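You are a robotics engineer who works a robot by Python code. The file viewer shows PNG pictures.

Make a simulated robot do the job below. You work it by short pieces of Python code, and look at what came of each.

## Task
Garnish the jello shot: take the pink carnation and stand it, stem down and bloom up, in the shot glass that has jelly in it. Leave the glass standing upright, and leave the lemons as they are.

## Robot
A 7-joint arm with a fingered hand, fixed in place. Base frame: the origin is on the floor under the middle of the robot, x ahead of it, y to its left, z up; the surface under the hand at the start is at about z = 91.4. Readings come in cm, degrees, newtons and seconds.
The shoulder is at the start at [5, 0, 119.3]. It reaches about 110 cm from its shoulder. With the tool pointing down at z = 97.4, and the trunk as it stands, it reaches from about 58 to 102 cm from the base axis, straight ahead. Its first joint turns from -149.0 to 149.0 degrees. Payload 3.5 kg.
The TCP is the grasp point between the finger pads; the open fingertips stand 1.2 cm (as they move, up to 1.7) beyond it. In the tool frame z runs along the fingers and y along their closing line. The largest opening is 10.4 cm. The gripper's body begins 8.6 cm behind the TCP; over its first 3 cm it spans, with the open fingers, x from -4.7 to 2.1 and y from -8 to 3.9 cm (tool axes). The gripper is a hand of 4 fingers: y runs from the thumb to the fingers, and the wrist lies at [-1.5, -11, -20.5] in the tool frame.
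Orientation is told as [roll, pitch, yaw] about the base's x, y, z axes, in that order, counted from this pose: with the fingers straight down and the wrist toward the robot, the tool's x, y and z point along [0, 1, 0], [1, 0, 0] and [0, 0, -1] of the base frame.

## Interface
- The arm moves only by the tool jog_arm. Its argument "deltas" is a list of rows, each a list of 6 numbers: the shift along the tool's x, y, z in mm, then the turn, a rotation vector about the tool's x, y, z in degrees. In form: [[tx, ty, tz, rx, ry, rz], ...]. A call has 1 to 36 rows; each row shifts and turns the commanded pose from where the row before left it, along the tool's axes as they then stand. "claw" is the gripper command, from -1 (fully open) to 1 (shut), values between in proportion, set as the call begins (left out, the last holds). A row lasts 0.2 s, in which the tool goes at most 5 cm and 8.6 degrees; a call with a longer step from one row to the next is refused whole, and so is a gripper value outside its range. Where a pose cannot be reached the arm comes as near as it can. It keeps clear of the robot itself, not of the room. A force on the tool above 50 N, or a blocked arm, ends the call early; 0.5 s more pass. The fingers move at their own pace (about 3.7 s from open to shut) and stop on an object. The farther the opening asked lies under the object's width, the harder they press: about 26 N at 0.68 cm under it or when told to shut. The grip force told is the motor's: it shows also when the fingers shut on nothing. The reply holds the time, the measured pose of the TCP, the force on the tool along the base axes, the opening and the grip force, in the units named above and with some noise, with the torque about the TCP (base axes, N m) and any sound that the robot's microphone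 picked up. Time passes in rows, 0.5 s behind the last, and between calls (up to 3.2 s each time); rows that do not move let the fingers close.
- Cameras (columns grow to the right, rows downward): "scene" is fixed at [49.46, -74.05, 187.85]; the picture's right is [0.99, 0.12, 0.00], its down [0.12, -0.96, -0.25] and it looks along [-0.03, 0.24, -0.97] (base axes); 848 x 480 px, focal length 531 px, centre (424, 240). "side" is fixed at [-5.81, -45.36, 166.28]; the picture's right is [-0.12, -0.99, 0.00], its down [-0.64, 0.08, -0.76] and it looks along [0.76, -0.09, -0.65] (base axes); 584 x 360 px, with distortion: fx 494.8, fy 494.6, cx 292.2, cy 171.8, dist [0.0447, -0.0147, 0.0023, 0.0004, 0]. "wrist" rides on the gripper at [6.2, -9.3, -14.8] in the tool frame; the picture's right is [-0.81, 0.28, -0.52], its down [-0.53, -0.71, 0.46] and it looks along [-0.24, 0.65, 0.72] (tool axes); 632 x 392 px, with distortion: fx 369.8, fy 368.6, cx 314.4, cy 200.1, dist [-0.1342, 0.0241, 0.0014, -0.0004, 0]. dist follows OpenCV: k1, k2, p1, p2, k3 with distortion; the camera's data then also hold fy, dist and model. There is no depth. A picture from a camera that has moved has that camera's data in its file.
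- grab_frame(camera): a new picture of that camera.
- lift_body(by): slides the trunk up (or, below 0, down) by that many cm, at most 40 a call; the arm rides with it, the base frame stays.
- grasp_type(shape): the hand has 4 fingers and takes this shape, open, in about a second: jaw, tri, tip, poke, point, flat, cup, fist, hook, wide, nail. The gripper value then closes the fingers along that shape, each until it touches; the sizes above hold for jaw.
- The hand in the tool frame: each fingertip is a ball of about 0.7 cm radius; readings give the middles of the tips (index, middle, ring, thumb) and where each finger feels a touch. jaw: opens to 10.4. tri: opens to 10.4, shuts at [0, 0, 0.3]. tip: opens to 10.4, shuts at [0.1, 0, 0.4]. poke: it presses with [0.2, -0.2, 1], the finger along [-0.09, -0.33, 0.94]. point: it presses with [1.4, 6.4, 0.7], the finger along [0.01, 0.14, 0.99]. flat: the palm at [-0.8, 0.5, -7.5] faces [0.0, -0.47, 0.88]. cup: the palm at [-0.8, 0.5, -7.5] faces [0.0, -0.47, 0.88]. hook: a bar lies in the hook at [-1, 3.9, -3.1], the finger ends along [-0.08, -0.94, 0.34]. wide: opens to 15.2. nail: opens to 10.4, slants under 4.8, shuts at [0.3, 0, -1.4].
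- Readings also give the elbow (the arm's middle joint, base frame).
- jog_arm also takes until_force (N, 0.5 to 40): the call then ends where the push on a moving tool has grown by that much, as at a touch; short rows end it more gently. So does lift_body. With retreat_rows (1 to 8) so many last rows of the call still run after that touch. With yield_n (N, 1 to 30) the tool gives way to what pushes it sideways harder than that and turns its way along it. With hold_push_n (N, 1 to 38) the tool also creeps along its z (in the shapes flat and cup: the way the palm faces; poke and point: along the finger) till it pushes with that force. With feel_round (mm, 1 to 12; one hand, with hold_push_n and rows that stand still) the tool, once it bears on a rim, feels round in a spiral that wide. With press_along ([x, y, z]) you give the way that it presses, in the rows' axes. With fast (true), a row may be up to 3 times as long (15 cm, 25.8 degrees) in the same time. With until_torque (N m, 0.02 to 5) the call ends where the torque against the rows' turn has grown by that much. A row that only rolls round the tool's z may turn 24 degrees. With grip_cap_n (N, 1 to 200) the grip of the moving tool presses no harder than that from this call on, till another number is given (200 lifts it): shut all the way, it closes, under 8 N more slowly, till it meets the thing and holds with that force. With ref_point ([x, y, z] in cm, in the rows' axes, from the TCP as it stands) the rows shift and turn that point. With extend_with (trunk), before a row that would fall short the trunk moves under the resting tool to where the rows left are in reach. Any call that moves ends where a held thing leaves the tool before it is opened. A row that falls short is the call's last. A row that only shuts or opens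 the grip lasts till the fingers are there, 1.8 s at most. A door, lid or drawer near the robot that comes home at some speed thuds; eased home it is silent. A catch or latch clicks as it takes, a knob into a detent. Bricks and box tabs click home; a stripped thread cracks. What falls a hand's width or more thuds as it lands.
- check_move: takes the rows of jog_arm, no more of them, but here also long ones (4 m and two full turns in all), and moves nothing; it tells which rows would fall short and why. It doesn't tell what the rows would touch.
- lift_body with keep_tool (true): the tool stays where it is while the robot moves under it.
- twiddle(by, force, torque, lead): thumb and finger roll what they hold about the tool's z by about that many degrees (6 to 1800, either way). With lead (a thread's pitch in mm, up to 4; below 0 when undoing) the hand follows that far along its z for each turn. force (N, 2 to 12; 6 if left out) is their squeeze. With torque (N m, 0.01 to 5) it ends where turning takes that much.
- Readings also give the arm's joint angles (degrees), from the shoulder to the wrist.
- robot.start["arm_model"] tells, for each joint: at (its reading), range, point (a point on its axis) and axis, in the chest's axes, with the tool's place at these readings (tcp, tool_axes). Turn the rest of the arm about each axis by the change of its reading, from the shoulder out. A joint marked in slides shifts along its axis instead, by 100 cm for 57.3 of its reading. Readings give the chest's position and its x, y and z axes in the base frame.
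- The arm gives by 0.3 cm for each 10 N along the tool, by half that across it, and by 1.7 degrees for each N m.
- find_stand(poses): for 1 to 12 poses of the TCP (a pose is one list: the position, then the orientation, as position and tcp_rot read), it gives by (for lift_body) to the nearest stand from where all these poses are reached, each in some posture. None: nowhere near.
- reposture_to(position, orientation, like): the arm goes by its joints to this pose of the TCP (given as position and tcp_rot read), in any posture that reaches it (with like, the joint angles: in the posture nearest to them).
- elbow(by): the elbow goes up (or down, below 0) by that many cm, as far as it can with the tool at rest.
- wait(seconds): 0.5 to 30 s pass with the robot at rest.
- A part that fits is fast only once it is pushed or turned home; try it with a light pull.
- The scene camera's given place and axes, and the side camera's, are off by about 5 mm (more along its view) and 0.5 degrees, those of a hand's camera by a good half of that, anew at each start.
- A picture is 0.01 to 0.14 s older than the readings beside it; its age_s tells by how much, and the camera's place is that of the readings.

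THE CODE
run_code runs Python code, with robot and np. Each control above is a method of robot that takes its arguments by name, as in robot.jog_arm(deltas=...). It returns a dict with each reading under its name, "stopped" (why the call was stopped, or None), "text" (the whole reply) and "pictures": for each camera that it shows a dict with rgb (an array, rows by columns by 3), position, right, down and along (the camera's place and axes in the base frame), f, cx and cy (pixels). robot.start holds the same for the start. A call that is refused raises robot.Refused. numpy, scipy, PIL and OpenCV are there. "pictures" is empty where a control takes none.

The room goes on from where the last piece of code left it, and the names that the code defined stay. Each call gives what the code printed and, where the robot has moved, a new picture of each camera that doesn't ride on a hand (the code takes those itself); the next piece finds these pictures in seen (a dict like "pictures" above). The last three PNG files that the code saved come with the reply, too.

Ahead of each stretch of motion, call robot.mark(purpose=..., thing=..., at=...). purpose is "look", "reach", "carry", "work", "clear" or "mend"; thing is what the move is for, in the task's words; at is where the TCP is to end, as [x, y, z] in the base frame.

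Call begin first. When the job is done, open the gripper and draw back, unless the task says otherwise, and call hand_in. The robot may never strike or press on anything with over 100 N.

Request:
begin()

```text
The code runs in /workdir/runs/start0.
time: 0.0
position: [51.78, -31.06, 123.27]
tcp_rot: [-0.1, 0.0, 0.0]
force: [-0.5, 0.6, -0.1]
moment: [-0.06, 0.0, -0.01]
grip_width: 10.36
gripper_force: 0.0
shape: jaw
fingertips: [[0.51, 5.79, 0.35], [-1.04, 5.86, 0.47], [-2.79, 5.88, -0.01], [0.0, -5.92, 0.23]]
joint angles: [42.2, 116.9, 4.7, 3.4, 23.9, -88.0, -36.9]
elbow: [34.17, -26.62, 139.24]
trunk travel left (down, up): [-67.8, 3.2]
chest position: [-0.06, -0.01, 119.34]
chest axes: [[1.0, 0.0002, 0.0006], [-0.0002, 1.0, 0.0001], [-0.0006, -0.0001, 1.0]]
at 0 s; pictures: scene, side
```

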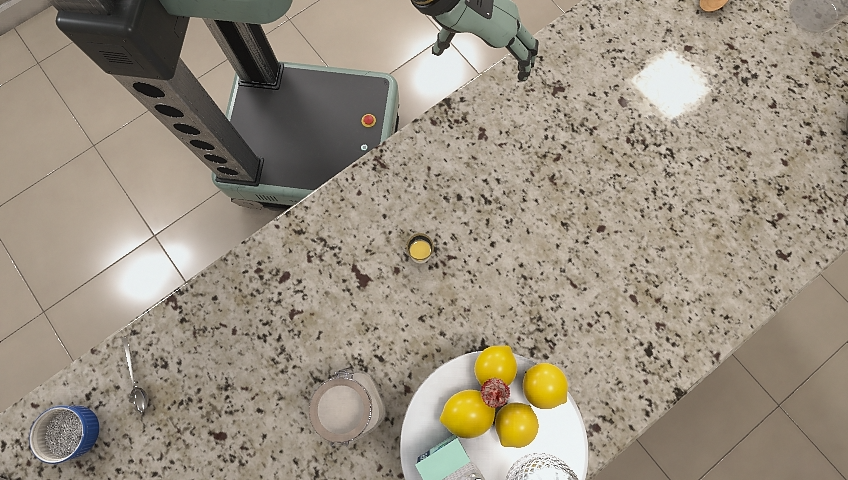

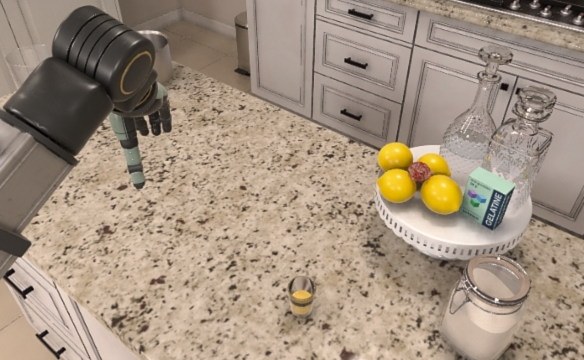

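```python
import cv2
from PIL import Image
print(robot.start.keys())
print(robot.start['arm_model'])
P0=robot.start['pictures']
for k,v in P0.items():
    print(k,{a:b for a,b in v.items() if a!='rgb'})
def crop(img,box,s,name):
    im=Image.fromarray(np.asarray(img).astype(np.uint8)).crop(box)
    im=im.resize((im.width*s,im.height*s),Image.BICUBIC); im.save(name)
crop(P0['scene']['rgb'],(420,330,600,480),6,'a.png')
crop(P0['side']['rgb'],(360,120,540,270),6,'b.png')
w=robot.grab_frame(camera='wrist')
print(w.keys())
W0=w['pictures']['wrist']
print({a:b for a,b in W0.items() if a!='rgb'})
Image.fromarray(W0['rgb']).save('c.png')
```

```text
dict_keys(['stopped', 'text', 'time', 'position', 'tcp_rot', 'force', 'moment', 'grip_width', 'gripper_force', 'shape', 'fingertips', 'joint angles', 'elbow', 'trunk travel left (down, up)', 'chest position', 'chest axes', 'pictures', 'arm_model'])
{'at': [42.25, 116.94, 4.72, 3.41, 23.88, -87.98, -36.86], 'range': [[-147.0, 147.0], [38.0, 138.0], [0.0, 14.0], [0.0, 14.0], [-164.0, 164.0], [-115.0, 115.0], [-172.0, 172.0]], 'point': [[5.06, 0.01, -12.94], [5.07, 0.01, 0.06], [29.0, -21.71, 16.47], [34.25, -26.48, 20.07], [34.25, -26.48, 20.07], [40.85, -32.47, 24.6], [44.76, -32.47, 19.4]], 'axis': [[-0.0006, -0.0001, -1.0], [-0.6723, -0.7403, 0.0004], [0.6602, -0.5993, 0.4527], [0.6602, -0.5993, 0.4527], [0.6602, -0.5993, 0.4527], [-0.4792, -0.8002, -0.3606], [0.6013, -0.0001, -0.799]], 'slides': [False, False, True, True, False, False, False], 'tcp': [51.88, -30.97, 4.07], 'tool_axes': [[-0.0002, 1.0, -0.0002], [1.0, 0.0002, -0.0006], [-0.0006, -0.0002, -1.0]]}
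scene {'position': array([ 49.46, -74.05, 187.85]), 'right': array([0.9924, 0.1234, 0.    ]), 'down': array([ 0.1196, -0.962 , -0.2456]), 'along': array([-0.0303,  0.2437, -0.9694]), 'f': 530.9, 'cx': 424.0, 'cy': 240.0, 'age_s': 0.038}
wrist {'position': array([ 42.64, -24.77, 137.97]), 'right': array([ 0.2755, -0.8102,  0.5175]), 'down': array([-0.7125, -0.5335, -0.4557]), 'along': array([ 0.6452, -0.2433, -0.7242]), 'f': 369.8, 'cx': 314.4, 'cy': 200.1, 'fy': 368.6, 'dist': array([-0.1342,  0.0241,  0.0014, -0.0004,  0.    ]), 'model': 'radial', 'age_s': 0.015}
side {'position': array([ -5.81, -45.36, 166.28]), 'right': array([-0.1187, -0.9929,  0.    ]), 'down': array([-0.6419,  0.0767, -0.763 ]), 'along': array([ 0.7576, -0.0905, -0.6464]), 'f': 494.8, 'cx': 292.2, 'cy': 171.8, 'fy': 494.6, 'dist': array([ 0.0447, -0.0147,  0.0023,  0.0004,  0.    ]), 'model': 'radial', 'age_s': 0.038}
dict_keys(['stopped', 'text', 'taken', 'pictures'])
{'position': array([ 42.64, -24.77, 137.97]), 'right': array([ 0.2755, -0.8102,  0.5175]), 'down': array([-0.7125, -0.5335, -0.4557]), 'along': array([ 0.6452, -0.2433, -0.7242]), 'f': 369.8, 'cx': 314.4, 'cy': 200.1, 'fy': 368.6, 'dist': array([-0.1342,  0.0241,  0.0014, -0.0004,  0.    ]), 'model': 'radial', 'age_s': 0.015}
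at 0 s; pictures: a.png, b.png, c.png
```

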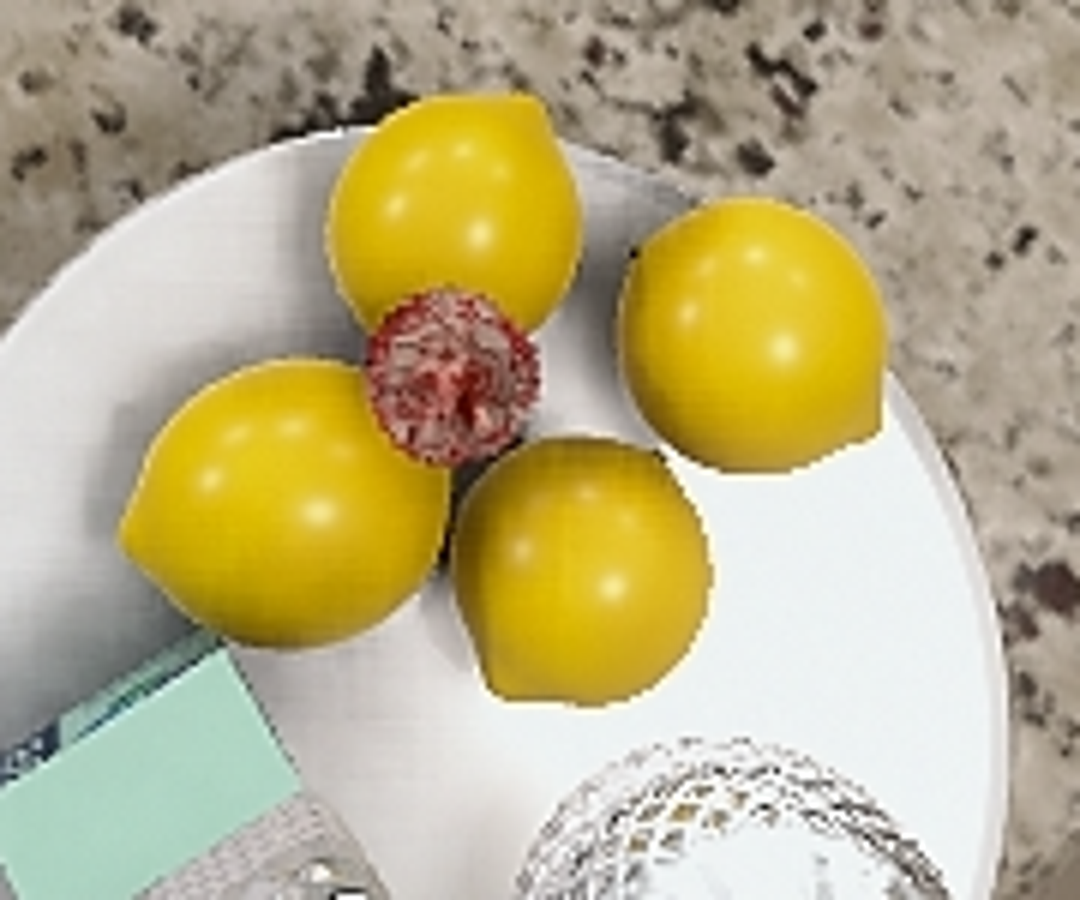

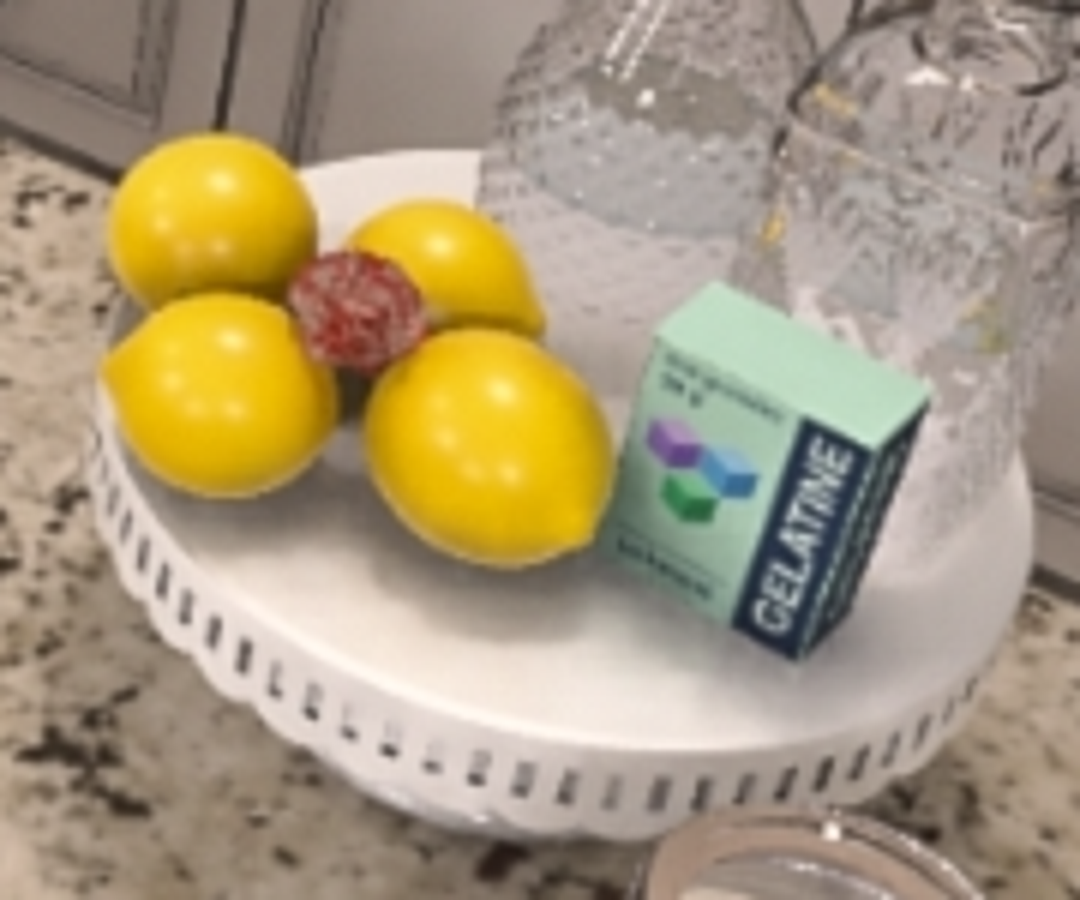

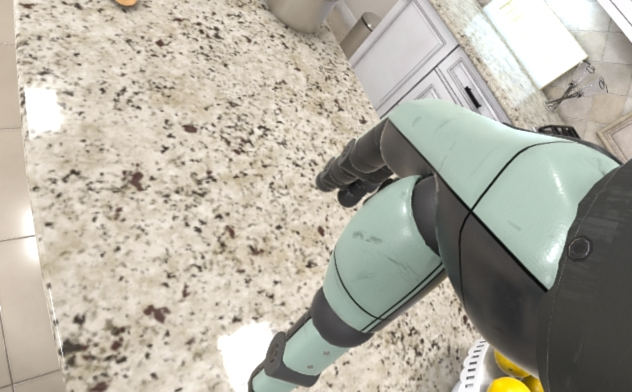

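```python
def avg(cam,n=12):
    ims=[]
    for i in range(n):
        p=robot.grab_frame(camera=cam)['pictures'][cam]; ims.append(p['rgb'].astype(float))
    p=dict(p); p['rgb']=np.clip(np.mean(ims,0),0,255).astype(np.uint8); return p
SC=avg('scene'); SD=avg('side')
def ray(c,u,v):
    K=np.array([[c['f'],0,c['cx']],[0,c.get('fy',c['f']),c['cy']],[0,0,1]])
    d=c.get('dist',np.zeros(5))
    x,y=cv2.undistortPoints(np.array([[[u,v]]],float),K,np.array(d,float))[0,0]
    r=c['right']*x+c['down']*y+c['along']
    return np.array(c['position'],float),r/np.linalg.norm(r)
def proj(c,p):
    p=np.atleast_2d(p)-c['position']
    q=np.stack([p@c['right'],p@c['down'],p@c['along']],1)
    K=np.array([[c['f'],0,c['cx']],[0,c.get('fy',c['f']),c['cy']],[0,0,1]])
    d=c.get('dist',np.zeros(5))
    return cv2.projectPoints(q.astype(float),np.zeros(3),np.zeros(3),K,np.array(d,float))[0][:,0]
def tri(*obs):
    A=np.zeros((3,3));b=np.zeros(3);rs=[]
    for c,u,v in obs:
        o,r=ray(c,u,v);M=np.eye(3)-np.outer(r,r);A+=M;b+=M@o;rs.append((o,M))
    p=np.linalg.solve(A,b)
    return p.round(2),[round(float(np.linalg.norm(M@(p-o))),2) for o,M in rs]
def onz(c,u,v,z):
    o,r=ray(c,u,v);return (o+r*(z-o[2])/r[2]).round(2)
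a=lambda x,y:(SC,420+x/6-.5,330+y/6-.5)
b=lambda x,y:(SD,360+x/6-.5,120+y/6-.5)
print('bloom',tri(a(453,377),b(358,311)))
print('L1',tri(a(455,222),b(225,395)))
print('L2',tri(a(752,335),b(213,225)))
print('L3',tri(a(582,570),b(440,285)))
print('L4',tri(a(295,503),b(490,447)))
print('box corner',tri(a(222,648),b(657,335)),tri(a(302,788),b(716,281)))
crop(SC['rgb'],(390,215,450,280),14,'a.png')
crop(SD['rgb'],(270,265,335,330),14,'b.png')
crop(SD['rgb'],(360,30,584,280),4,'c.png')
```

```text
bloom (array([ 59.64, -75.74, 108.48]), [0.54, 0.54])
L1 (array([ 59.74, -72.08, 105.41]), [0.58, 0.58])
L2 (array([ 67.27, -73.83, 105.94]), [0.51, 0.51])
L3 (array([ 63.46, -79.97, 105.96]), [0.63, 0.63])
L4 (array([ 56.43, -79.25, 105.47]), [0.56, 0.56])
box corner (array([ 54.59, -82.27, 111.17]), [0.59, 0.59]) (array([ 56.73, -84.96, 111.11]), [0.54, 0.54])
at 0 s; pictures: a.png, b.png, c.png
```

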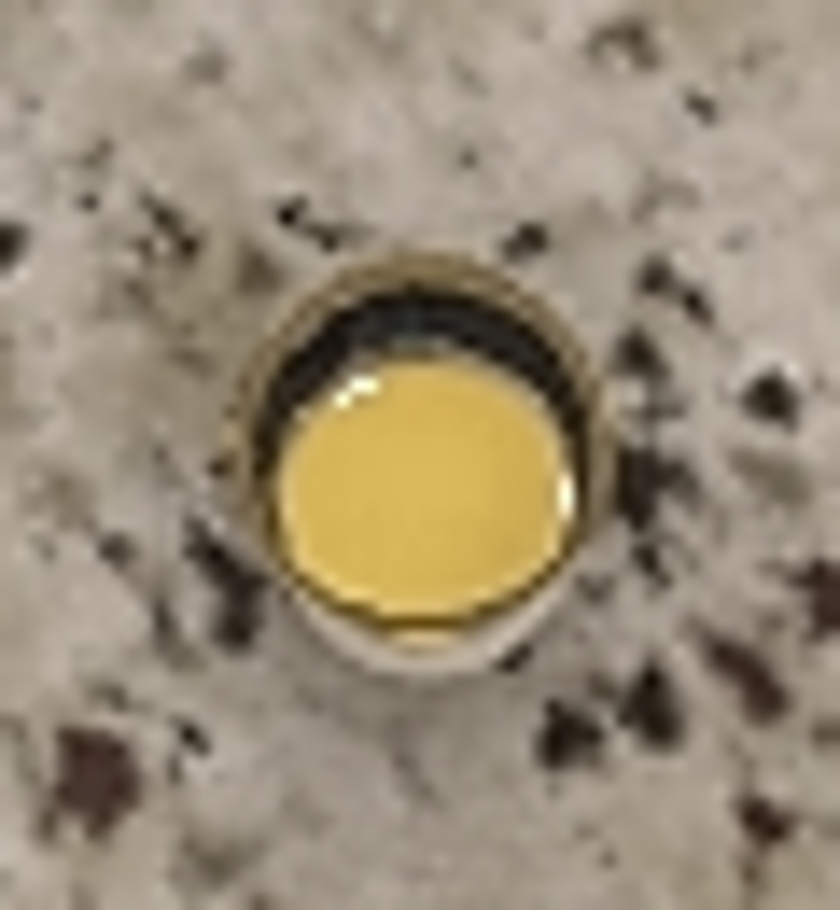

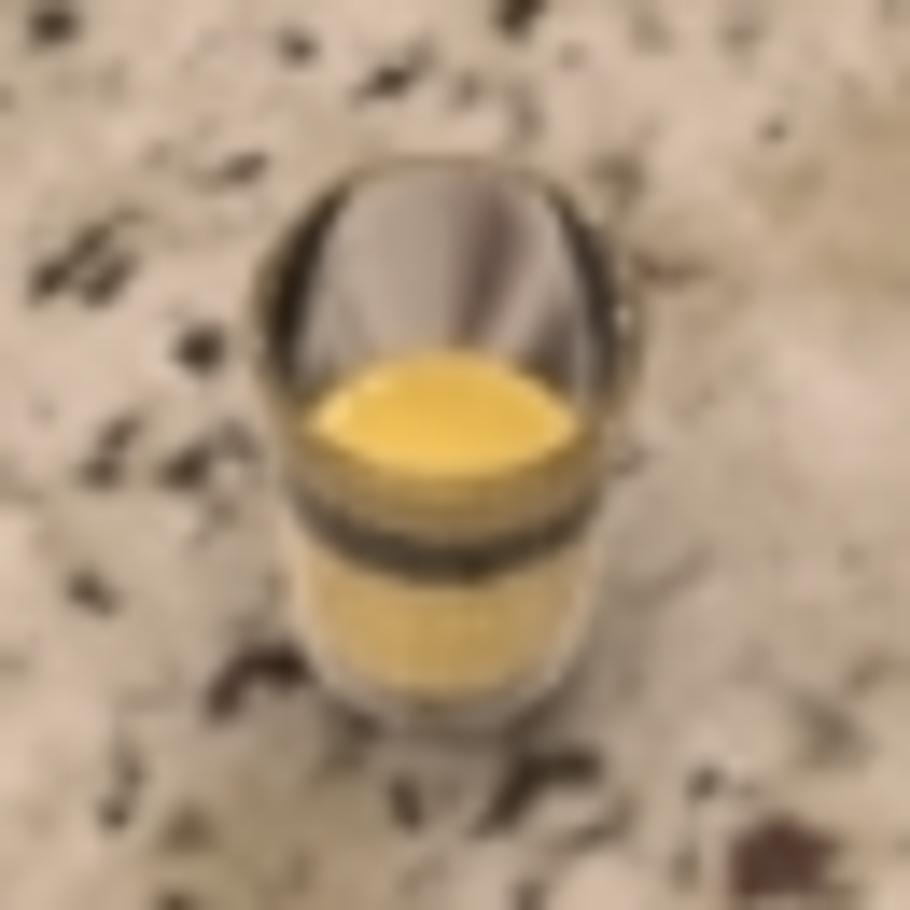

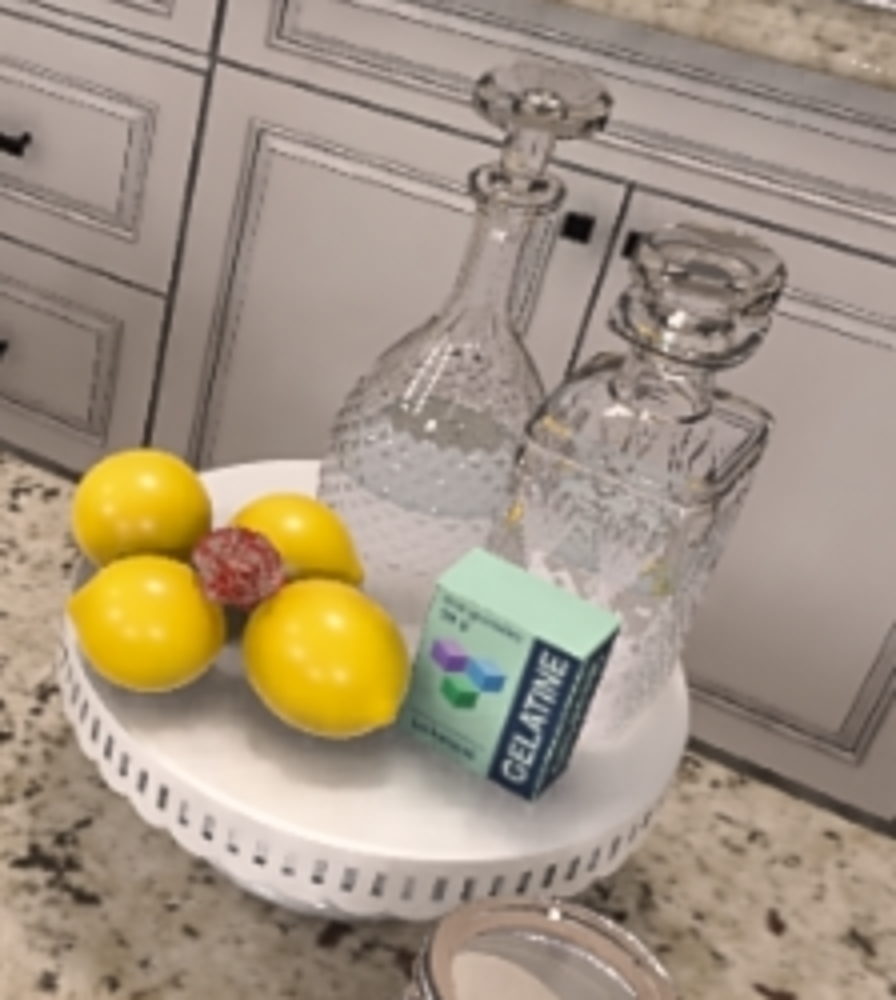

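```python
WR=avg('wrist')
def rect(c,x0,x1,y0,y1,z=91.4,s=6):
    xs=np.arange(x0,x1,1/s);ys=np.arange(y1,y0,-1/s)
    X,Y=np.meshgrid(xs,ys);P=np.stack([X.ravel(),Y.ravel(),np.full(X.size,z)],1)
    uv=proj(c,P).reshape(X.shape+(2,)).astype(np.float32)
    q=(P-c['position']);al=q@c['along'];r2=((q@c['right'])**2+(q@c['down'])**2)/al**2
    bad=((al<=0)|(r2>2.0)).reshape(X.shape);uv[bad]=-10
    return cv2.remap(c['rgb'],uv[...,0],uv[...,1],cv2.INTER_CUBIC)
ims=[rect(c,20,120,-90,20) for c in (SC,SD,WR)]
Image.fromarray(np.hstack(ims)).save('a.png')
g=lambda x,y:(SC,390+x/14-.5,215+y/14-.5)
h=lambda x,y:(SD,270+x/14-.5,265+y/14-.5)
print('rim',tri(g(421,440),h(447,318)))
print('jelly',tri(g(422,502),h(445,465)))
crop(SC['rgb'],(400,0,560,100),7,'b.png')
crop(SD['rgb'],(90,80,200,200),8,'c.png')
```

```text
rim (array([ 45.78, -52.68,  96.51]), [0.45, 0.45])
jelly (array([ 45.8 , -52.74,  93.47]), [0.41, 0.41])
at 0 s; pictures: a.png, b.png, c.png
```

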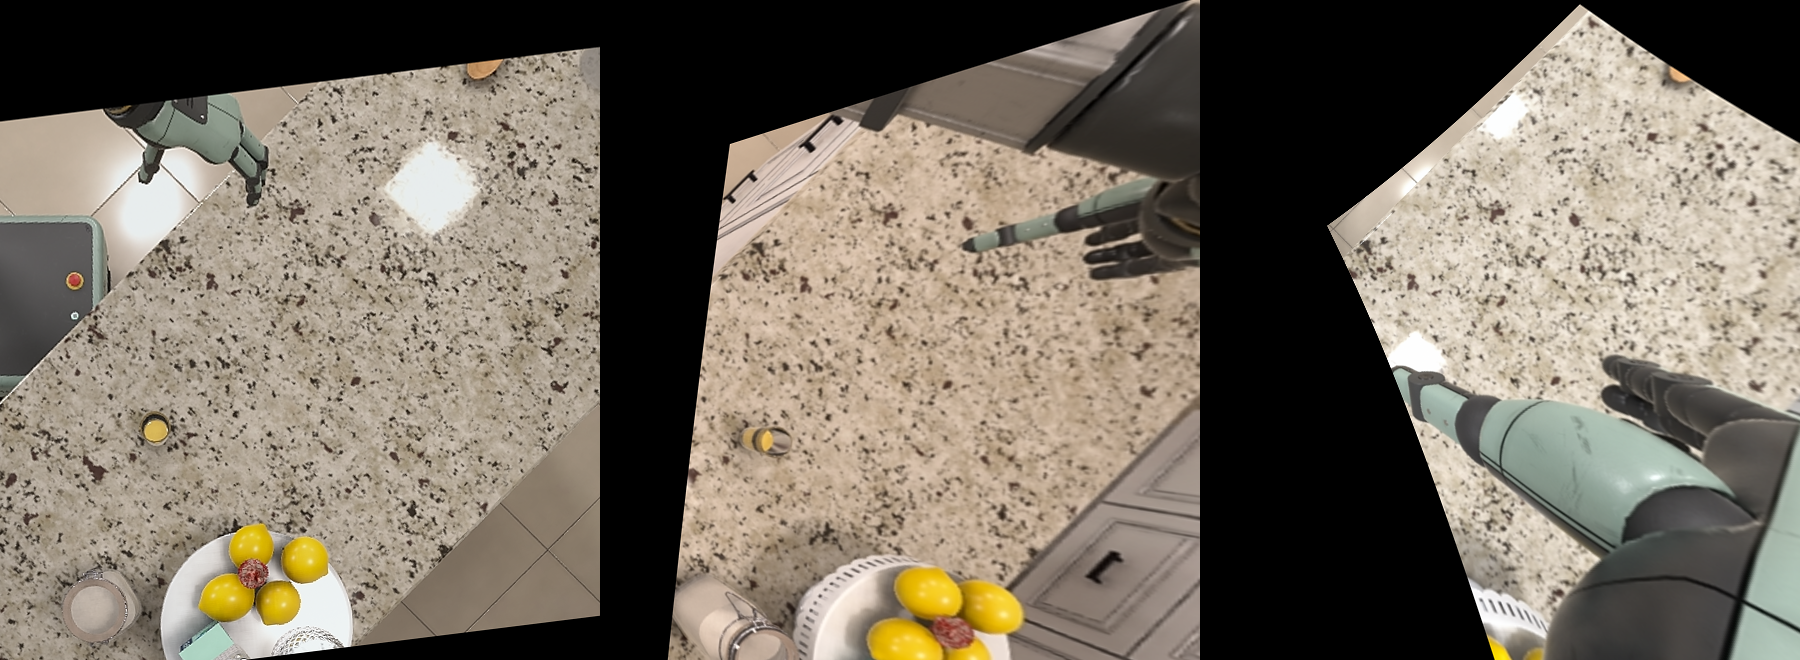

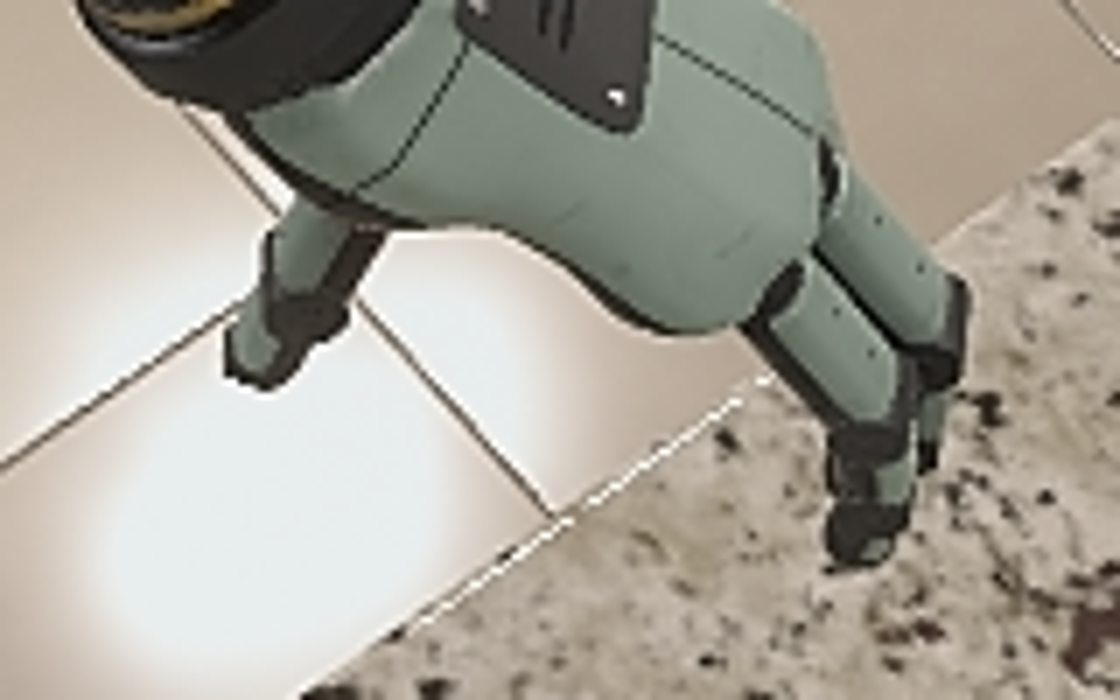

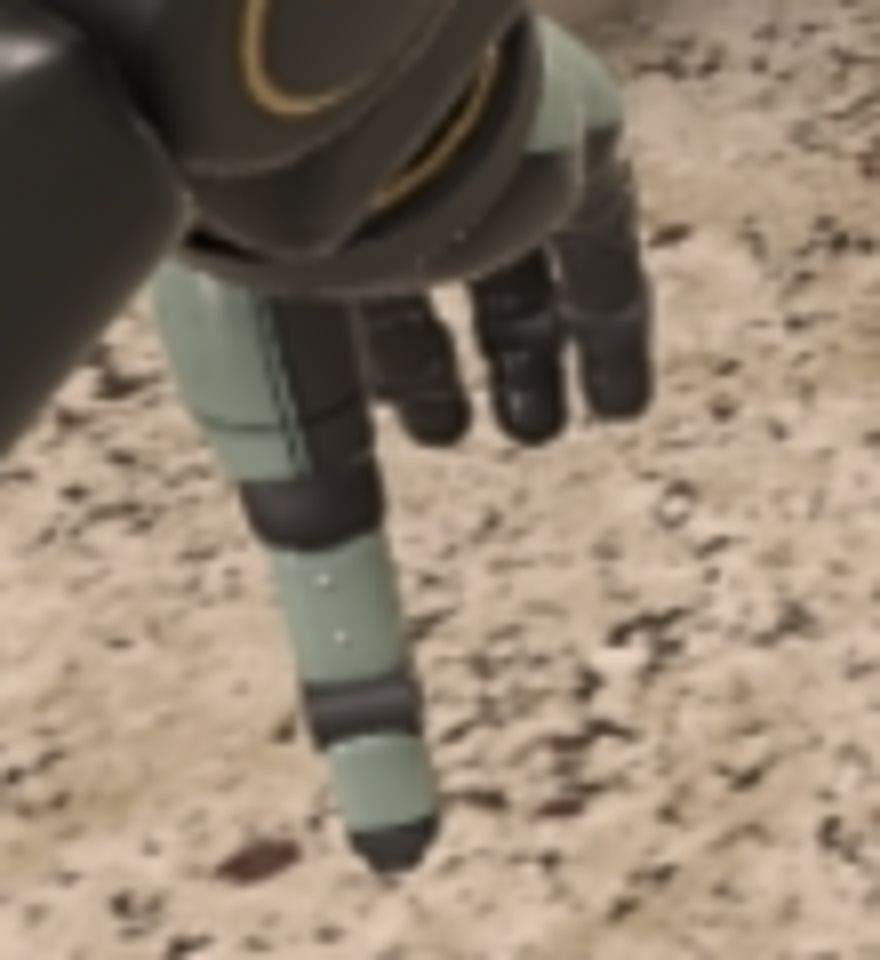

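```python
from scipy.spatial.transform import Rotation as Ro
from scipy.optimize import least_squares
R0=np.array([[0,1,0],[1,0,0],[0,0,-1]],float).T
def Rt(rpy): return Ro.from_euler('xyz',rpy,degrees=True).as_matrix()@R0
def match(c1,c2,x0=20,x1=120,y0=-90,y1=20,s=6,hw=15,sr=16,step=24,thr=0.85):
    A=cv2.cvtColor(rect(c1,x0,x1,y0,y1,s=s),cv2.COLOR_RGB2GRAY).astype(np.float32)
    B=cv2.cvtColor(rect(c2,x0,x1,y0,y1,s=s),cv2.COLOR_RGB2GRAY).astype(np.float32)
    mA=A>0;mB=B>0
    hp=lambda I:cv2.GaussianBlur(I,(0,0),1.3)-cv2.GaussianBlur(I,(0,0),6)
    A=hp(A);B=hp(B);out=[]
    for i in range(hw+sr,A.shape[0]-hw-sr,step):
        for j in range(hw+sr,A.shape[1]-hw-sr,step):
            if not mA[i-hw-6:i+hw+7,j-hw-6:j+hw+7].all() or not mB[i-hw-sr:i+hw+sr+1,j-hw-sr:j+hw+sr+1].all(): continue
            r=cv2.matchTemplate(B[i-hw-sr:i+hw+sr+1,j-hw-sr:j+hw+sr+1],A[i-hw:i+hw+1,j-hw:j+hw+1],cv2.TM_CCOEFF_NORMED)
            k,l=np.unravel_index(r.argmax(),r.shape)
            if r.max()<thr or k in(0,2*sr) or l in(0,2*sr): continue
            r2=r.copy();r2[max(0,k-5):k+6,max(0,l-5):l+6]=0
            if r2.max()>0.6: continue
            dk=(r[k-1,l]-r[k+1,l])/(2*(r[k-1,l]-2*r[k,l]+r[k+1,l]));dl=(r[k,l-1]-r[k,l+1])/(2*(r[k,l-1]-2*r[k,l]+r[k,l+1]))
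            p1=np.array([x0+j/s,y1-i/s,91.4]);p2=np.array([x0+(j+l+dl-sr)/s,y1-(i+k+dk-sr)/s,91.4])
            out.append((proj(c1,p1)[0],proj(c2,p2)[0],p1,p2))
    return out
m1=match(SC,SD);m2=match(SC,WR)
for m in(m1,m2):
    d=np.array([x[3]-x[2] for x in m]);print(len(m),d.mean(0),d.std(0))
def corr(c,x,Rtool=None):
    c=dict(c);t=x[:3];w=np.radians(x[3:6])
    if Rtool is not None: t=Rtool@t;w=Rtool@w
    M=Ro.from_rotvec(w).as_matrix()
    c['position']=c['position']+t
    for k in('right','down','along'):c[k]=M@c[k]
    return c
def rays(c,uv):
    K=np.array([[c['f'],0,c['cx']],[0,c.get('fy',c['f']),c['cy']],[0,0,1]])
    n=cv2.undistortPointsIter(np.array(uv,float).reshape(-1,1,2),K,np.array(c.get('dist',np.zeros(5)),float),None,None,(3,40,1e-9))[:,0]
    return n[:,:1]*c['right']+n[:,1:]*c['down']+c['along']
def plane(c,uv,z):
    r=rays(c,uv);return c['position']+r*((z-c['position'][2])/r[:,2:])
st=robot.start
Rs=Rt(st['tcp_rot']);tips0=np.array(st['position'])+np.array(st['fingertips'])@Rs.T
wviews=[(WR,Rs,m2)]
pairs=[(a(453,377),b(358,311)),(a(222,648),b(657,335)),(a(302,788),b(716,281)),(g(421,440),h(447,318))]
def res(x):
    sc=corr(SC,x[:6]);sd=corr(SD,x[6:12]);z=91.4+x[18]
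    r=[(plane(sc,[m[0] for m in m1],z)-plane(sd,[m[1] for m in m1],z))[:,:2].ravel()/0.08]
    for W,R,mm in wviews:
        w=corr(W,x[12:18],R)
        r.append((plane(sc,[m[0] for m in mm],z)-plane(w,[m[1] for m in mm],z))[:,:2].ravel()/0.12)
    for p,q in pairs:
        o1,r1=ray(sc,*p[1:]);o2,r2=ray(sd,*q[1:]);n=np.cross(r1,r2);r.append([(o1-o2)@n/np.linalg.norm(n)/0.12])
    r.append(x/np.array([.4,.4,.6,.35,.35,.35,.5,.4,.5,.35,.35,.35,.22,.22,.25,.2,.2,.2,.1]))
    return np.concatenate(r)
sol=least_squares(res,np.zeros(19),loss='soft_l1');X=sol.x;print(X.round(2),np.std(sol.fun))
sc=corr(SC,X[:6]);sd=corr(SD,X[6:12]);wr=corr(WR,X[12:18],Rs)
def T(p,q): return tri((sc,)+p[1:],(sd,)+q[1:])
print('bloom',T(a(453,377),b(358,311)))
print('L1',T(a(455,222),b(225,395)))
print('L2',T(a(752,335),b(213,225)))
print('L3',T(a(582,570),b(440,285)))
print('L4',T(a(295,503),b(490,447)))
print('box corner',T(a(222,648),b(657,335)),T(a(302,788),b(716,281)))
print('rim',T(g(421,440),h(447,318)))
print('jelly',T(g(422,502),h(445,465)))
print('tips side',((proj(sd,tips0)+.5-[90,80])*8).round(),((proj(SD,tips0)+.5-[90,80])*8).round())
print('tips scene',((proj(sc,tips0)+.5-[400,0])*7).round(),((proj(SC,tips0)+.5-[400,0])*7).round())
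print('tips wrist',proj(wr,tips0).round(),proj(WR,tips0).round())
crop(SC['rgb'],(470,370,520,420),18,'a.png')
crop(SD['rgb'],(395,150,445,200),18,'b.png')
```

```text
221 [-1.36840893 -0.61063285  0.        ] [0.24617812 0.10788178 0.        ]
131 [-0.08180156 -0.07569124  0.        ] [0.14178788 0.08375251 0.        ]
[ 0.3  -0.22 -0.01 -0.02  0.15  0.02  0.7   0.27 -0.34 -0.19 -0.36  0.23
 -0.01 -0.21 -0.17 -0.07 -0.15  0.11 -0.01] 0.19726321028122906
bloom (array([ 59.87, -75.51, 109.26]), [0.03, 0.03])
L1 (array([ 59.96, -71.89, 106.22]), [0.07, 0.07])
L2 (array([ 67.4 , -73.61, 106.78]), [0.02, 0.02])
L3 (array([ 63.64, -79.69, 106.84]), [0.11, 0.11])
L4 (array([ 56.69, -78.99, 106.34]), [0.04, 0.04])
box corner (array([ 54.89, -81.98, 111.94]), [0.08, 0.08]) (array([ 57.  , -84.63, 111.93]), [0.02, 0.02])
rim (array([ 46.05, -52.73,  97.4 ]), [0.01, 0.01])
jelly (array([ 46.06, -52.79,  94.44]), [0.04, 0.04])
tips side [[455. 423.]
 [542. 420.]
 [633. 393.]
 [407. 827.]] [[440. 396.]
 [526. 393.]
 [616. 365.]
 [394. 795.]]
tips scene [[847. 407.]
 [843. 480.]
 [841. 546.]
 [255. 362.]] [[852. 420.]
 [848. 493.]
 [846. 559.]
 [259. 374.]]
tips wrist [[329. 187.]
 [349. 201.]
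 [375. 212.]
 [270. 389.]] [[331. 188.]
 [351. 202.]
 [378. 214.]
 [271. 394.]]
at 0 s; pictures: a.png, b.png
```

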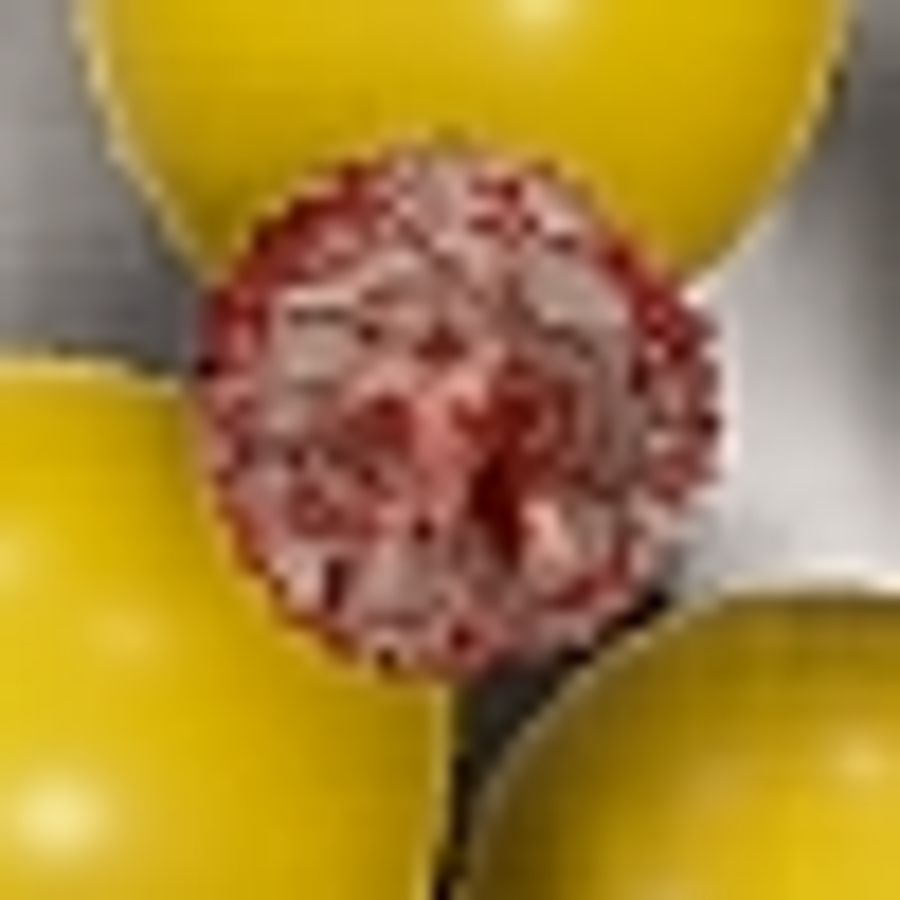

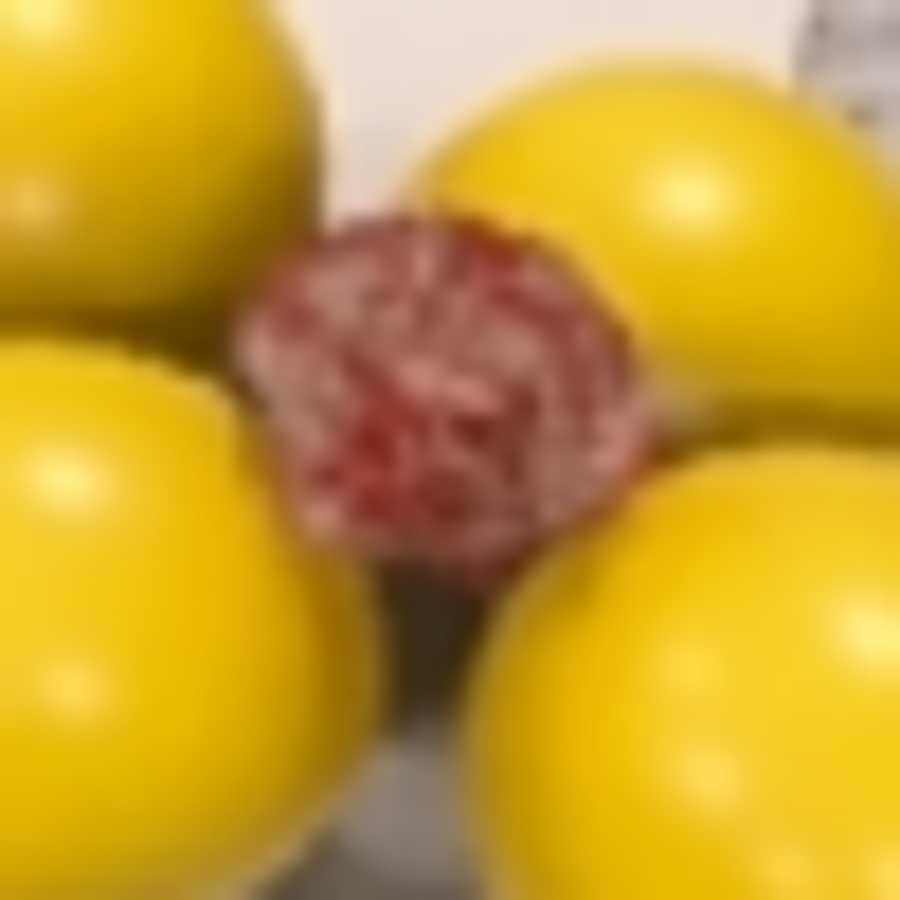

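```python
from scipy.spatial.transform import Slerp
from math import comb
cmd={'p':np.array(st['position'],float),'R':Rt([0,0,0])}
def plan(ctrl,R1,n,p0=None,Ra=None):
    p0=cmd['p'] if p0 is None else p0;Ra=cmd['R'] if Ra is None else Ra
    C=np.array([p0]+[np.array(c,float) for c in ctrl]);k=len(C)-1
    tt=np.linspace(0,1,400);B=sum(comb(k,i)*((1-tt)**(k-i)*tt**i)[:,None]*C[i] for i in range(k+1))
    L=np.r_[0,np.cumsum(np.linalg.norm(np.diff(B,axis=0),axis=1))]+np.linspace(0,1e-9,400)
    sl=Slerp([0,1],Ro.from_matrix([Ra,R1]));rows=[];p=p0;R=Ra
    for i in range(1,n+1):
        s=0.5-0.5*np.cos(np.pi*i/n)
        q=np.array([np.interp(s*L[-1],L,B[:,j]) for j in range(3)]);Q=sl(min(1,s)).as_matrix()
        rows.append([float(v) for v in np.r_[R.T@(q-p)*10,Ro.from_matrix(R.T@Q).as_rotvec(degrees=True)]]);p=q;R=Q
    return rows
def go(ctrl,R1,n,**kw):
    r=robot.jog_arm(deltas=plan(ctrl,R1,n),**kw)
    if r['stopped']: cmd['p']=np.array(r['position'],float);cmd['R']=Rt(r['tcp_rot'])
    else: cmd['p']=np.array(ctrl[-1],float);cmd['R']=R1
    print(r['text']);return r
print(robot.check_move(deltas=plan([[58.5,-72,123],[59.9,-75.5,109.5]],Rt([0,0,-8]),20))['text'])
print(robot.find_stand(poses=[[59.9,-75.5,109.5,0,0,-8],[59.9,-75.5,119,0,0,-8],[46,-52.7,99,0,0,-8],[46,-52.7,108,0,0,-8]])['text'])
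r1=plan([[58.5,-72,123],[59.9,-75.5,109.5]],Rt([0,0,-8]),14)
r2=plan([[59.9,-75.5,125],[46,-52.7,120],[46,-52.7,98.5]],Rt([0,0,-8]),20,np.array([59.9,-75.5,109.5]),Rt([0,0,-8]))
print(robot.check_move(deltas=r1+r2)['text'])
# plate height from the box's foot, decanters
c4=lambda x,y:(sd,360+x/4-.5,30+y/4-.5)
ptop=onz(sd,*b(872,450)[1:],111.93);print('box top corner',ptop)
for z in(102.5,103,103.5,104):print(z,onz(sd,*b(797,660)[1:],z))
print('round decanter',onz(sc,540,487,108),[onz(*c4(543,95),z) for z in(126,128,130)])
print('square decanter',[onz(*c4(712,262),z) for z in(122,124,126)])
```

```text
would fall short: row 18 (row 18: joint 3, 4 at its end (1 is at the shoulder); short by 0.8 cm and 0.0 degrees; no clear posture reaches the last pose from here; it does with the tool turned by [-24.0, -18.0, 0.0] degrees about the base axes; with extend_with the robot looks for a place from which the rows are in reach)
fingertips at the last pose, as now bent (base frame): [[65.7, -75.6, 109.2], [65.6, -77.3, 109.1], [65.4, -79.0, 109.5], [54.1, -74.6, 109.3]]
by: None
would fall short: row 13, 14, 15, 16, 17, 18 (row 13: joint 3, 4 at its end (1 is at the shoulder); short by 1.9 cm and 0.0 degrees; another posture of the arm reaches the last pose; with extend_with the robot looks for a place from which the rows are in reach)
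fingertips at the last pose, as now bent (base frame): [[51.9, -52.8, 98.3], [51.7, -54.5, 98.2], [51.5, -56.2, 98.6], [40.2, -51.8, 98.4]]
box top corner [ 49.67 -85.88 111.93]
102.5 [ 50.82 -86.86 102.5 ]
103 [ 50.38 -86.53 103.  ]
103.5 [ 49.94 -86.2  103.5 ]
104 [ 49.5  -85.87 104.  ]
round decanter [ 67.39 -87.31 108.  ] [array([ 70.59, -89.68, 126.  ]), array([ 66.8 , -87.45, 128.  ]), array([ 63.01, -85.21, 130.  ])]
square decanter [array([ 62.62, -94.61, 122.  ]), array([ 59.54, -92.35, 124.  ]), array([ 56.45, -90.1 , 126.  ])]
at 0 s; pictures: scene, side
```

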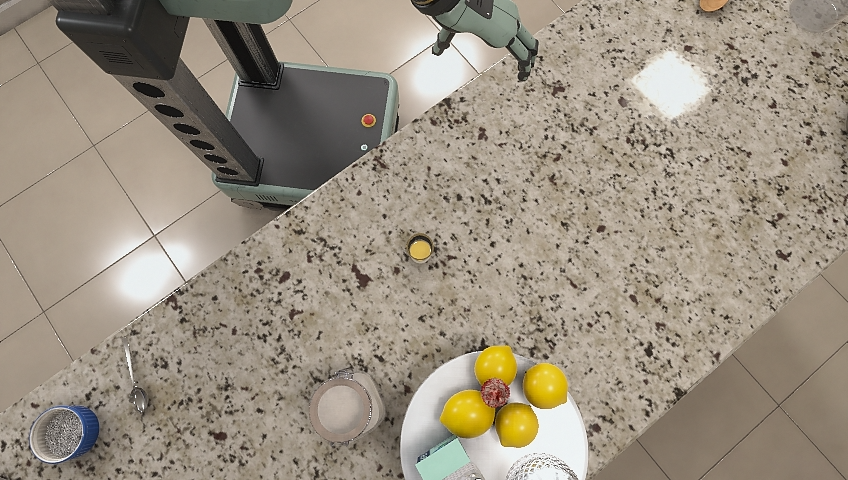

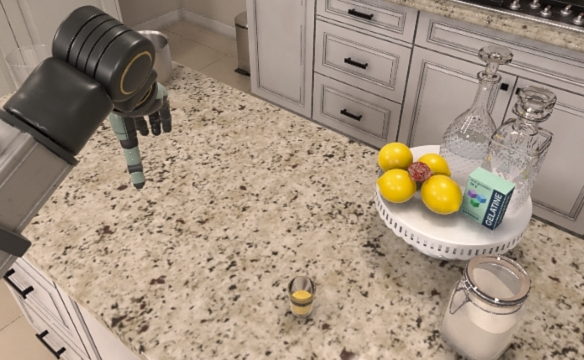

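```python
am=st['arm_model']
def fk(q):
    R=np.eye(3);t=np.zeros(3);pts=[]
    for i in range(7):
        ax=np.array(am['axis'][i]);pt=np.array(am['point'][i]);d=q[i]-am['at'][i]
        pts.append(R@pt+t+st['chest position'])
        if am['slides'][i]: t=t+R@ax*d*100/57.3
        else:
            M=Ro.from_rotvec(ax*np.radians(d)).as_matrix();t=t+R@(pt-M@pt);R=R@M
    return R@np.array(am['tcp'])+t+st['chest position'],R@np.array(am['tool_axes']).T,np.array(pts)
def ik(p,R,q0=None):
    q0=np.array(am['at']) if q0 is None else q0
    def f(q):
        P,Q,_=fk(q);return np.r_[P-p,Ro.from_matrix(R.T@Q).as_rotvec(degrees=True),0.01*(q[2]-q[3])]
    return least_squares(f,q0).x
for rpy in ([0,0,-8],[-10,0,-8],[-15,0,-8],[-20,0,-8],[-25,0,-8],[-15,0,-15],[-15,-5,-8],[0,0,-25]):
    print(rpy)
    for p in([59.9,-75.5,109.2],[59.9,-75.5,118.5],[46,-52.7,108],[46,-52.7,98.5]):
        q=ik(np.array(p),Rt(rpy));print('   ',p,q.round(1),fk(q)[2][5].round(1))
for rpy in ([-15,0,-8],[-20,0,-8]):
    r1=plan([[58.5,-75,123],[59.9,-75.5,109.2]],Rt(rpy),17)
    r2=plan([[59.9,-75.5,119]],Rt(rpy),3,np.array([59.9,-75.5,109.2]),Rt(rpy))
    r3=plan([[46,-52.7,120],[46,-52.7,98.5]],Rt(rpy),14,np.array([59.9,-75.5,119]),Rt(rpy))
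    print(robot.check_move(deltas=r1+r2+r3)['text'])
```

```text
[0, 0, -8]
    [59.9, -75.5, 109.2] [ 59.9  96.8  13.7  13.7  29.5 -74.  -54.4] [ 48.8 -75.5 129.7]
    [59.9, -75.5, 118.5] [ 59.9 102.7  14.1  14.1  28.9 -79.2 -51.4] [ 48.8 -75.5 139. ]
    [46, -52.7, 108] [ 60.5  98.6   6.1   6.1  29.5 -75.9 -53.9] [ 34.9 -52.7 128.5]
    [46, -52.7, 98.5] [ 60.5  89.7   5.9   5.9  31.  -68.2 -58.7] [ 34.9 -52.7 119. ]
[-10, 0, -8]
    [59.9, -75.5, 109.2] [ 58.4  96.9  12.9  12.9  24.1 -66.9 -57.3] [ 49.3 -71.9 129.7]
    [59.9, -75.5, 118.5] [ 58.4 103.1  13.4  13.4  23.2 -72.5 -54.7] [ 49.3 -71.9 139. ]
    [46, -52.7, 108] [ 58.3  98.9   5.3   5.3  23.7 -68.7 -56.3] [ 35.4 -49.1 128.5]
    [46, -52.7, 98.5] [ 58.3  89.6   5.1   5.1  25.6 -60.2 -60.6] [ 35.4 -49.1 119. ]
[-15, 0, -8]
    [59.9, -75.5, 109.2] [ 57.6  96.9  12.5  12.5  21.3 -63.2 -58.6] [ 49.5 -70.1 129.4]
    [59.9, -75.5, 118.5] [ 57.6 103.1  13.   13.   20.4 -69.  -56.1] [ 49.5 -70.1 138.7]
    [46, -52.7, 108] [ 57.1  98.9   4.9   4.9  20.7 -64.9 -57.3] [ 35.6 -47.3 128.2]
    [46, -52.7, 98.5] [ 57.1  89.3   4.7   4.7  22.7 -56.  -61.3] [ 35.6 -47.3 118.7]
[-20, 0, -8]
    [59.9, -75.5, 109.2] [ 56.8  96.7  12.1  12.1  18.5 -59.3 -59.7] [ 49.7 -68.4 129. ]
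    [59.9, -75.5, 118.5] [ 56.8 103.   12.6  12.6  17.5 -65.3 -57.5] [ 49.7 -68.4 138.3]
    [46, -52.7, 108] [ 55.9  98.7   4.5   4.5  17.6 -60.9 -58. ] [ 35.8 -45.6 127.8]
    [46, -52.7, 98.5] [ 55.9  88.9   4.3   4.3  19.7 -51.6 -61.8] [ 35.8 -45.6 118.3]
[-25, 0, -8]
    [59.9, -75.5, 109.2] [ 56.   96.4  11.7  11.7  15.7 -55.3 -60.6] [ 50.  -66.7 128.4]
    [59.9, -75.5, 118.5] [ 56.  102.8  12.2  12.2  14.6 -61.6 -58.6] [ 50.  -66.7 137.7]
    [46, -52.7, 108] [ 54.7  98.3   4.1   4.1  14.3 -56.8 -58.5] [ 36.1 -43.9 127.2]
    [46, -52.7, 98.5] [ 54.7  88.2   4.    4.   16.4 -47.1 -61.9] [ 36.1 -43.9 117.7]
[-15, 0, -15]
    [59.9, -75.5, 109.2] [ 56.7  96.9  12.3  12.3  16.4 -60.7 -50.1] [ 50.2 -68.9 129.4]
    [59.9, -75.5, 118.5] [ 56.7 103.2  12.8  12.8  15.6 -66.7 -48.2] [ 50.2 -68.9 138.7]
    [46, -52.7, 108] [ 55.8  99.    4.7   4.7  15.5 -62.4 -48.5] [ 36.3 -46.1 128.2]
    [46, -52.7, 98.5] [ 55.8  89.3   4.5   4.5  17.3 -53.1 -51.7] [ 36.3 -46.1 118.7]
[-15, -5, -8]
    [59.9, -75.5, 109.2] [ 58.5  96.3  12.2  12.2  26.3 -59.9 -60.8] [ 47.8 -69.9 128.4]
    [59.9, -75.5, 118.5] [ 58.5 102.6  12.6  12.6  24.9 -65.6 -57.7] [ 47.8 -69.9 137.7]
    [46, -52.7, 108] [ 58.5  98.    4.5   4.5  25.9 -61.4 -59.9] [ 33.9 -47.1 127.2]
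    [46, -52.7, 98.5] [ 58.5  88.2   4.4   4.4  28.8 -52.7 -65.2] [ 33.9 -47.1 117.7]
[0, 0, -25]
    [59.9, -75.5, 109.2] [ 58.5  97.   13.   13.   21.3 -66.3 -36.7] [ 49.3 -72.2 129.7]
    [59.9, -75.5, 118.5] [ 58.5 103.1  13.4  13.4  20.5 -72.  -34.4] [ 49.3 -72.2 139. ]
    [46, -52.7, 108] [ 58.4  99.    5.4   5.4  21.  -68.2 -35.9] [ 35.4 -49.4 128.5]
    [46, -52.7, 98.5] [ 58.4  89.6   5.1   5.1  22.7 -59.5 -39.7] [ 35.4 -49.4 119. ]
every row is in reach
fingertips at the last pose, as now bent (base frame): [[51.8, -52.9, 98.1], [51.7, -54.6, 98.4], [51.5, -56.1, 99.3], [40.2, -51.9, 98.3]]
every row is in reach
fingertips at the last pose, as now bent (base frame): [[51.8, -53.0, 98.1], [51.7, -54.6, 98.5], [51.5, -56.0, 99.5], [40.2, -51.9, 98.4]]
at 0 s; pictures: scene, side
```

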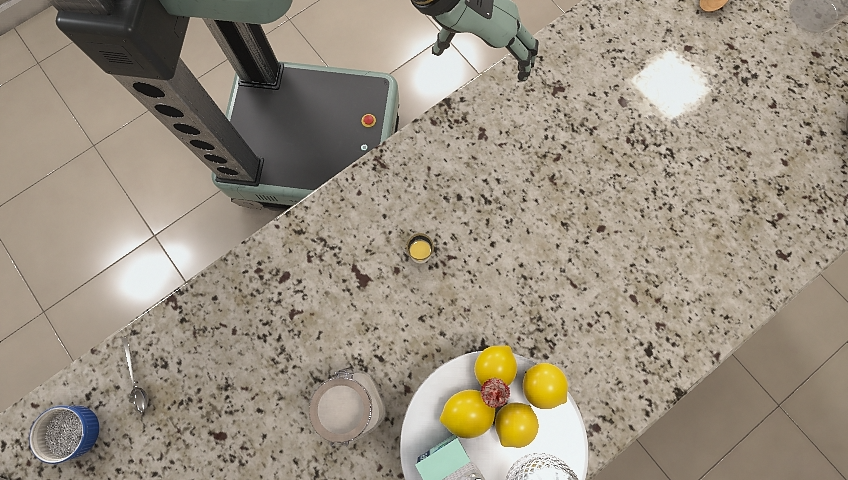

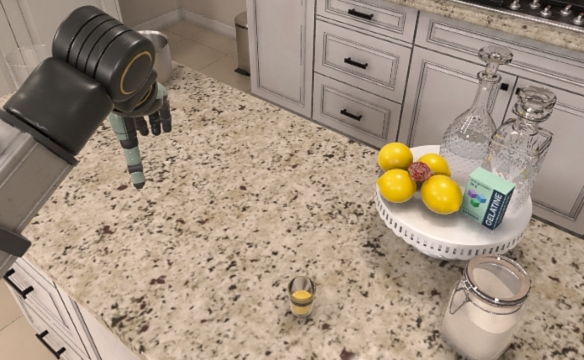

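```python
robot.mark(purpose='reach',thing='pink carnation',at=[59.9,-75.5,109.6])
r=robot.grasp_type(shape='tip');print(r['text'])
```

```text
time: 0.9
position: [51.79, -31.07, 123.24]
tcp_rot: [-0.1, -0.1, 0.0]
force: [0.1, -0.1, -0.3]
moment: [-0.02, 0.0, -0.04]
grip_width: 10.33
gripper_force: 0.0
shape: tip
fingertips: [[0.03, 5.7, 0.26], [-0.82, -0.42, -4.15], [-2.43, -0.7, -4.99], [0.0, -5.92, 0.23]]
joint angles: [42.2, 116.9, 4.7, 3.4, 23.9, -87.9, -36.9]
elbow: [34.17, -26.62, 139.24]
trunk travel left (down, up): [-67.8, 3.2]
chest position: [-0.06, -0.01, 119.34]
chest axes: [[1.0, 0.0, 0.0006], [0.0, 1.0, 0.0001], [-0.0006, -0.0001, 1.0]]
at 1 s; pictures: scene, side
```

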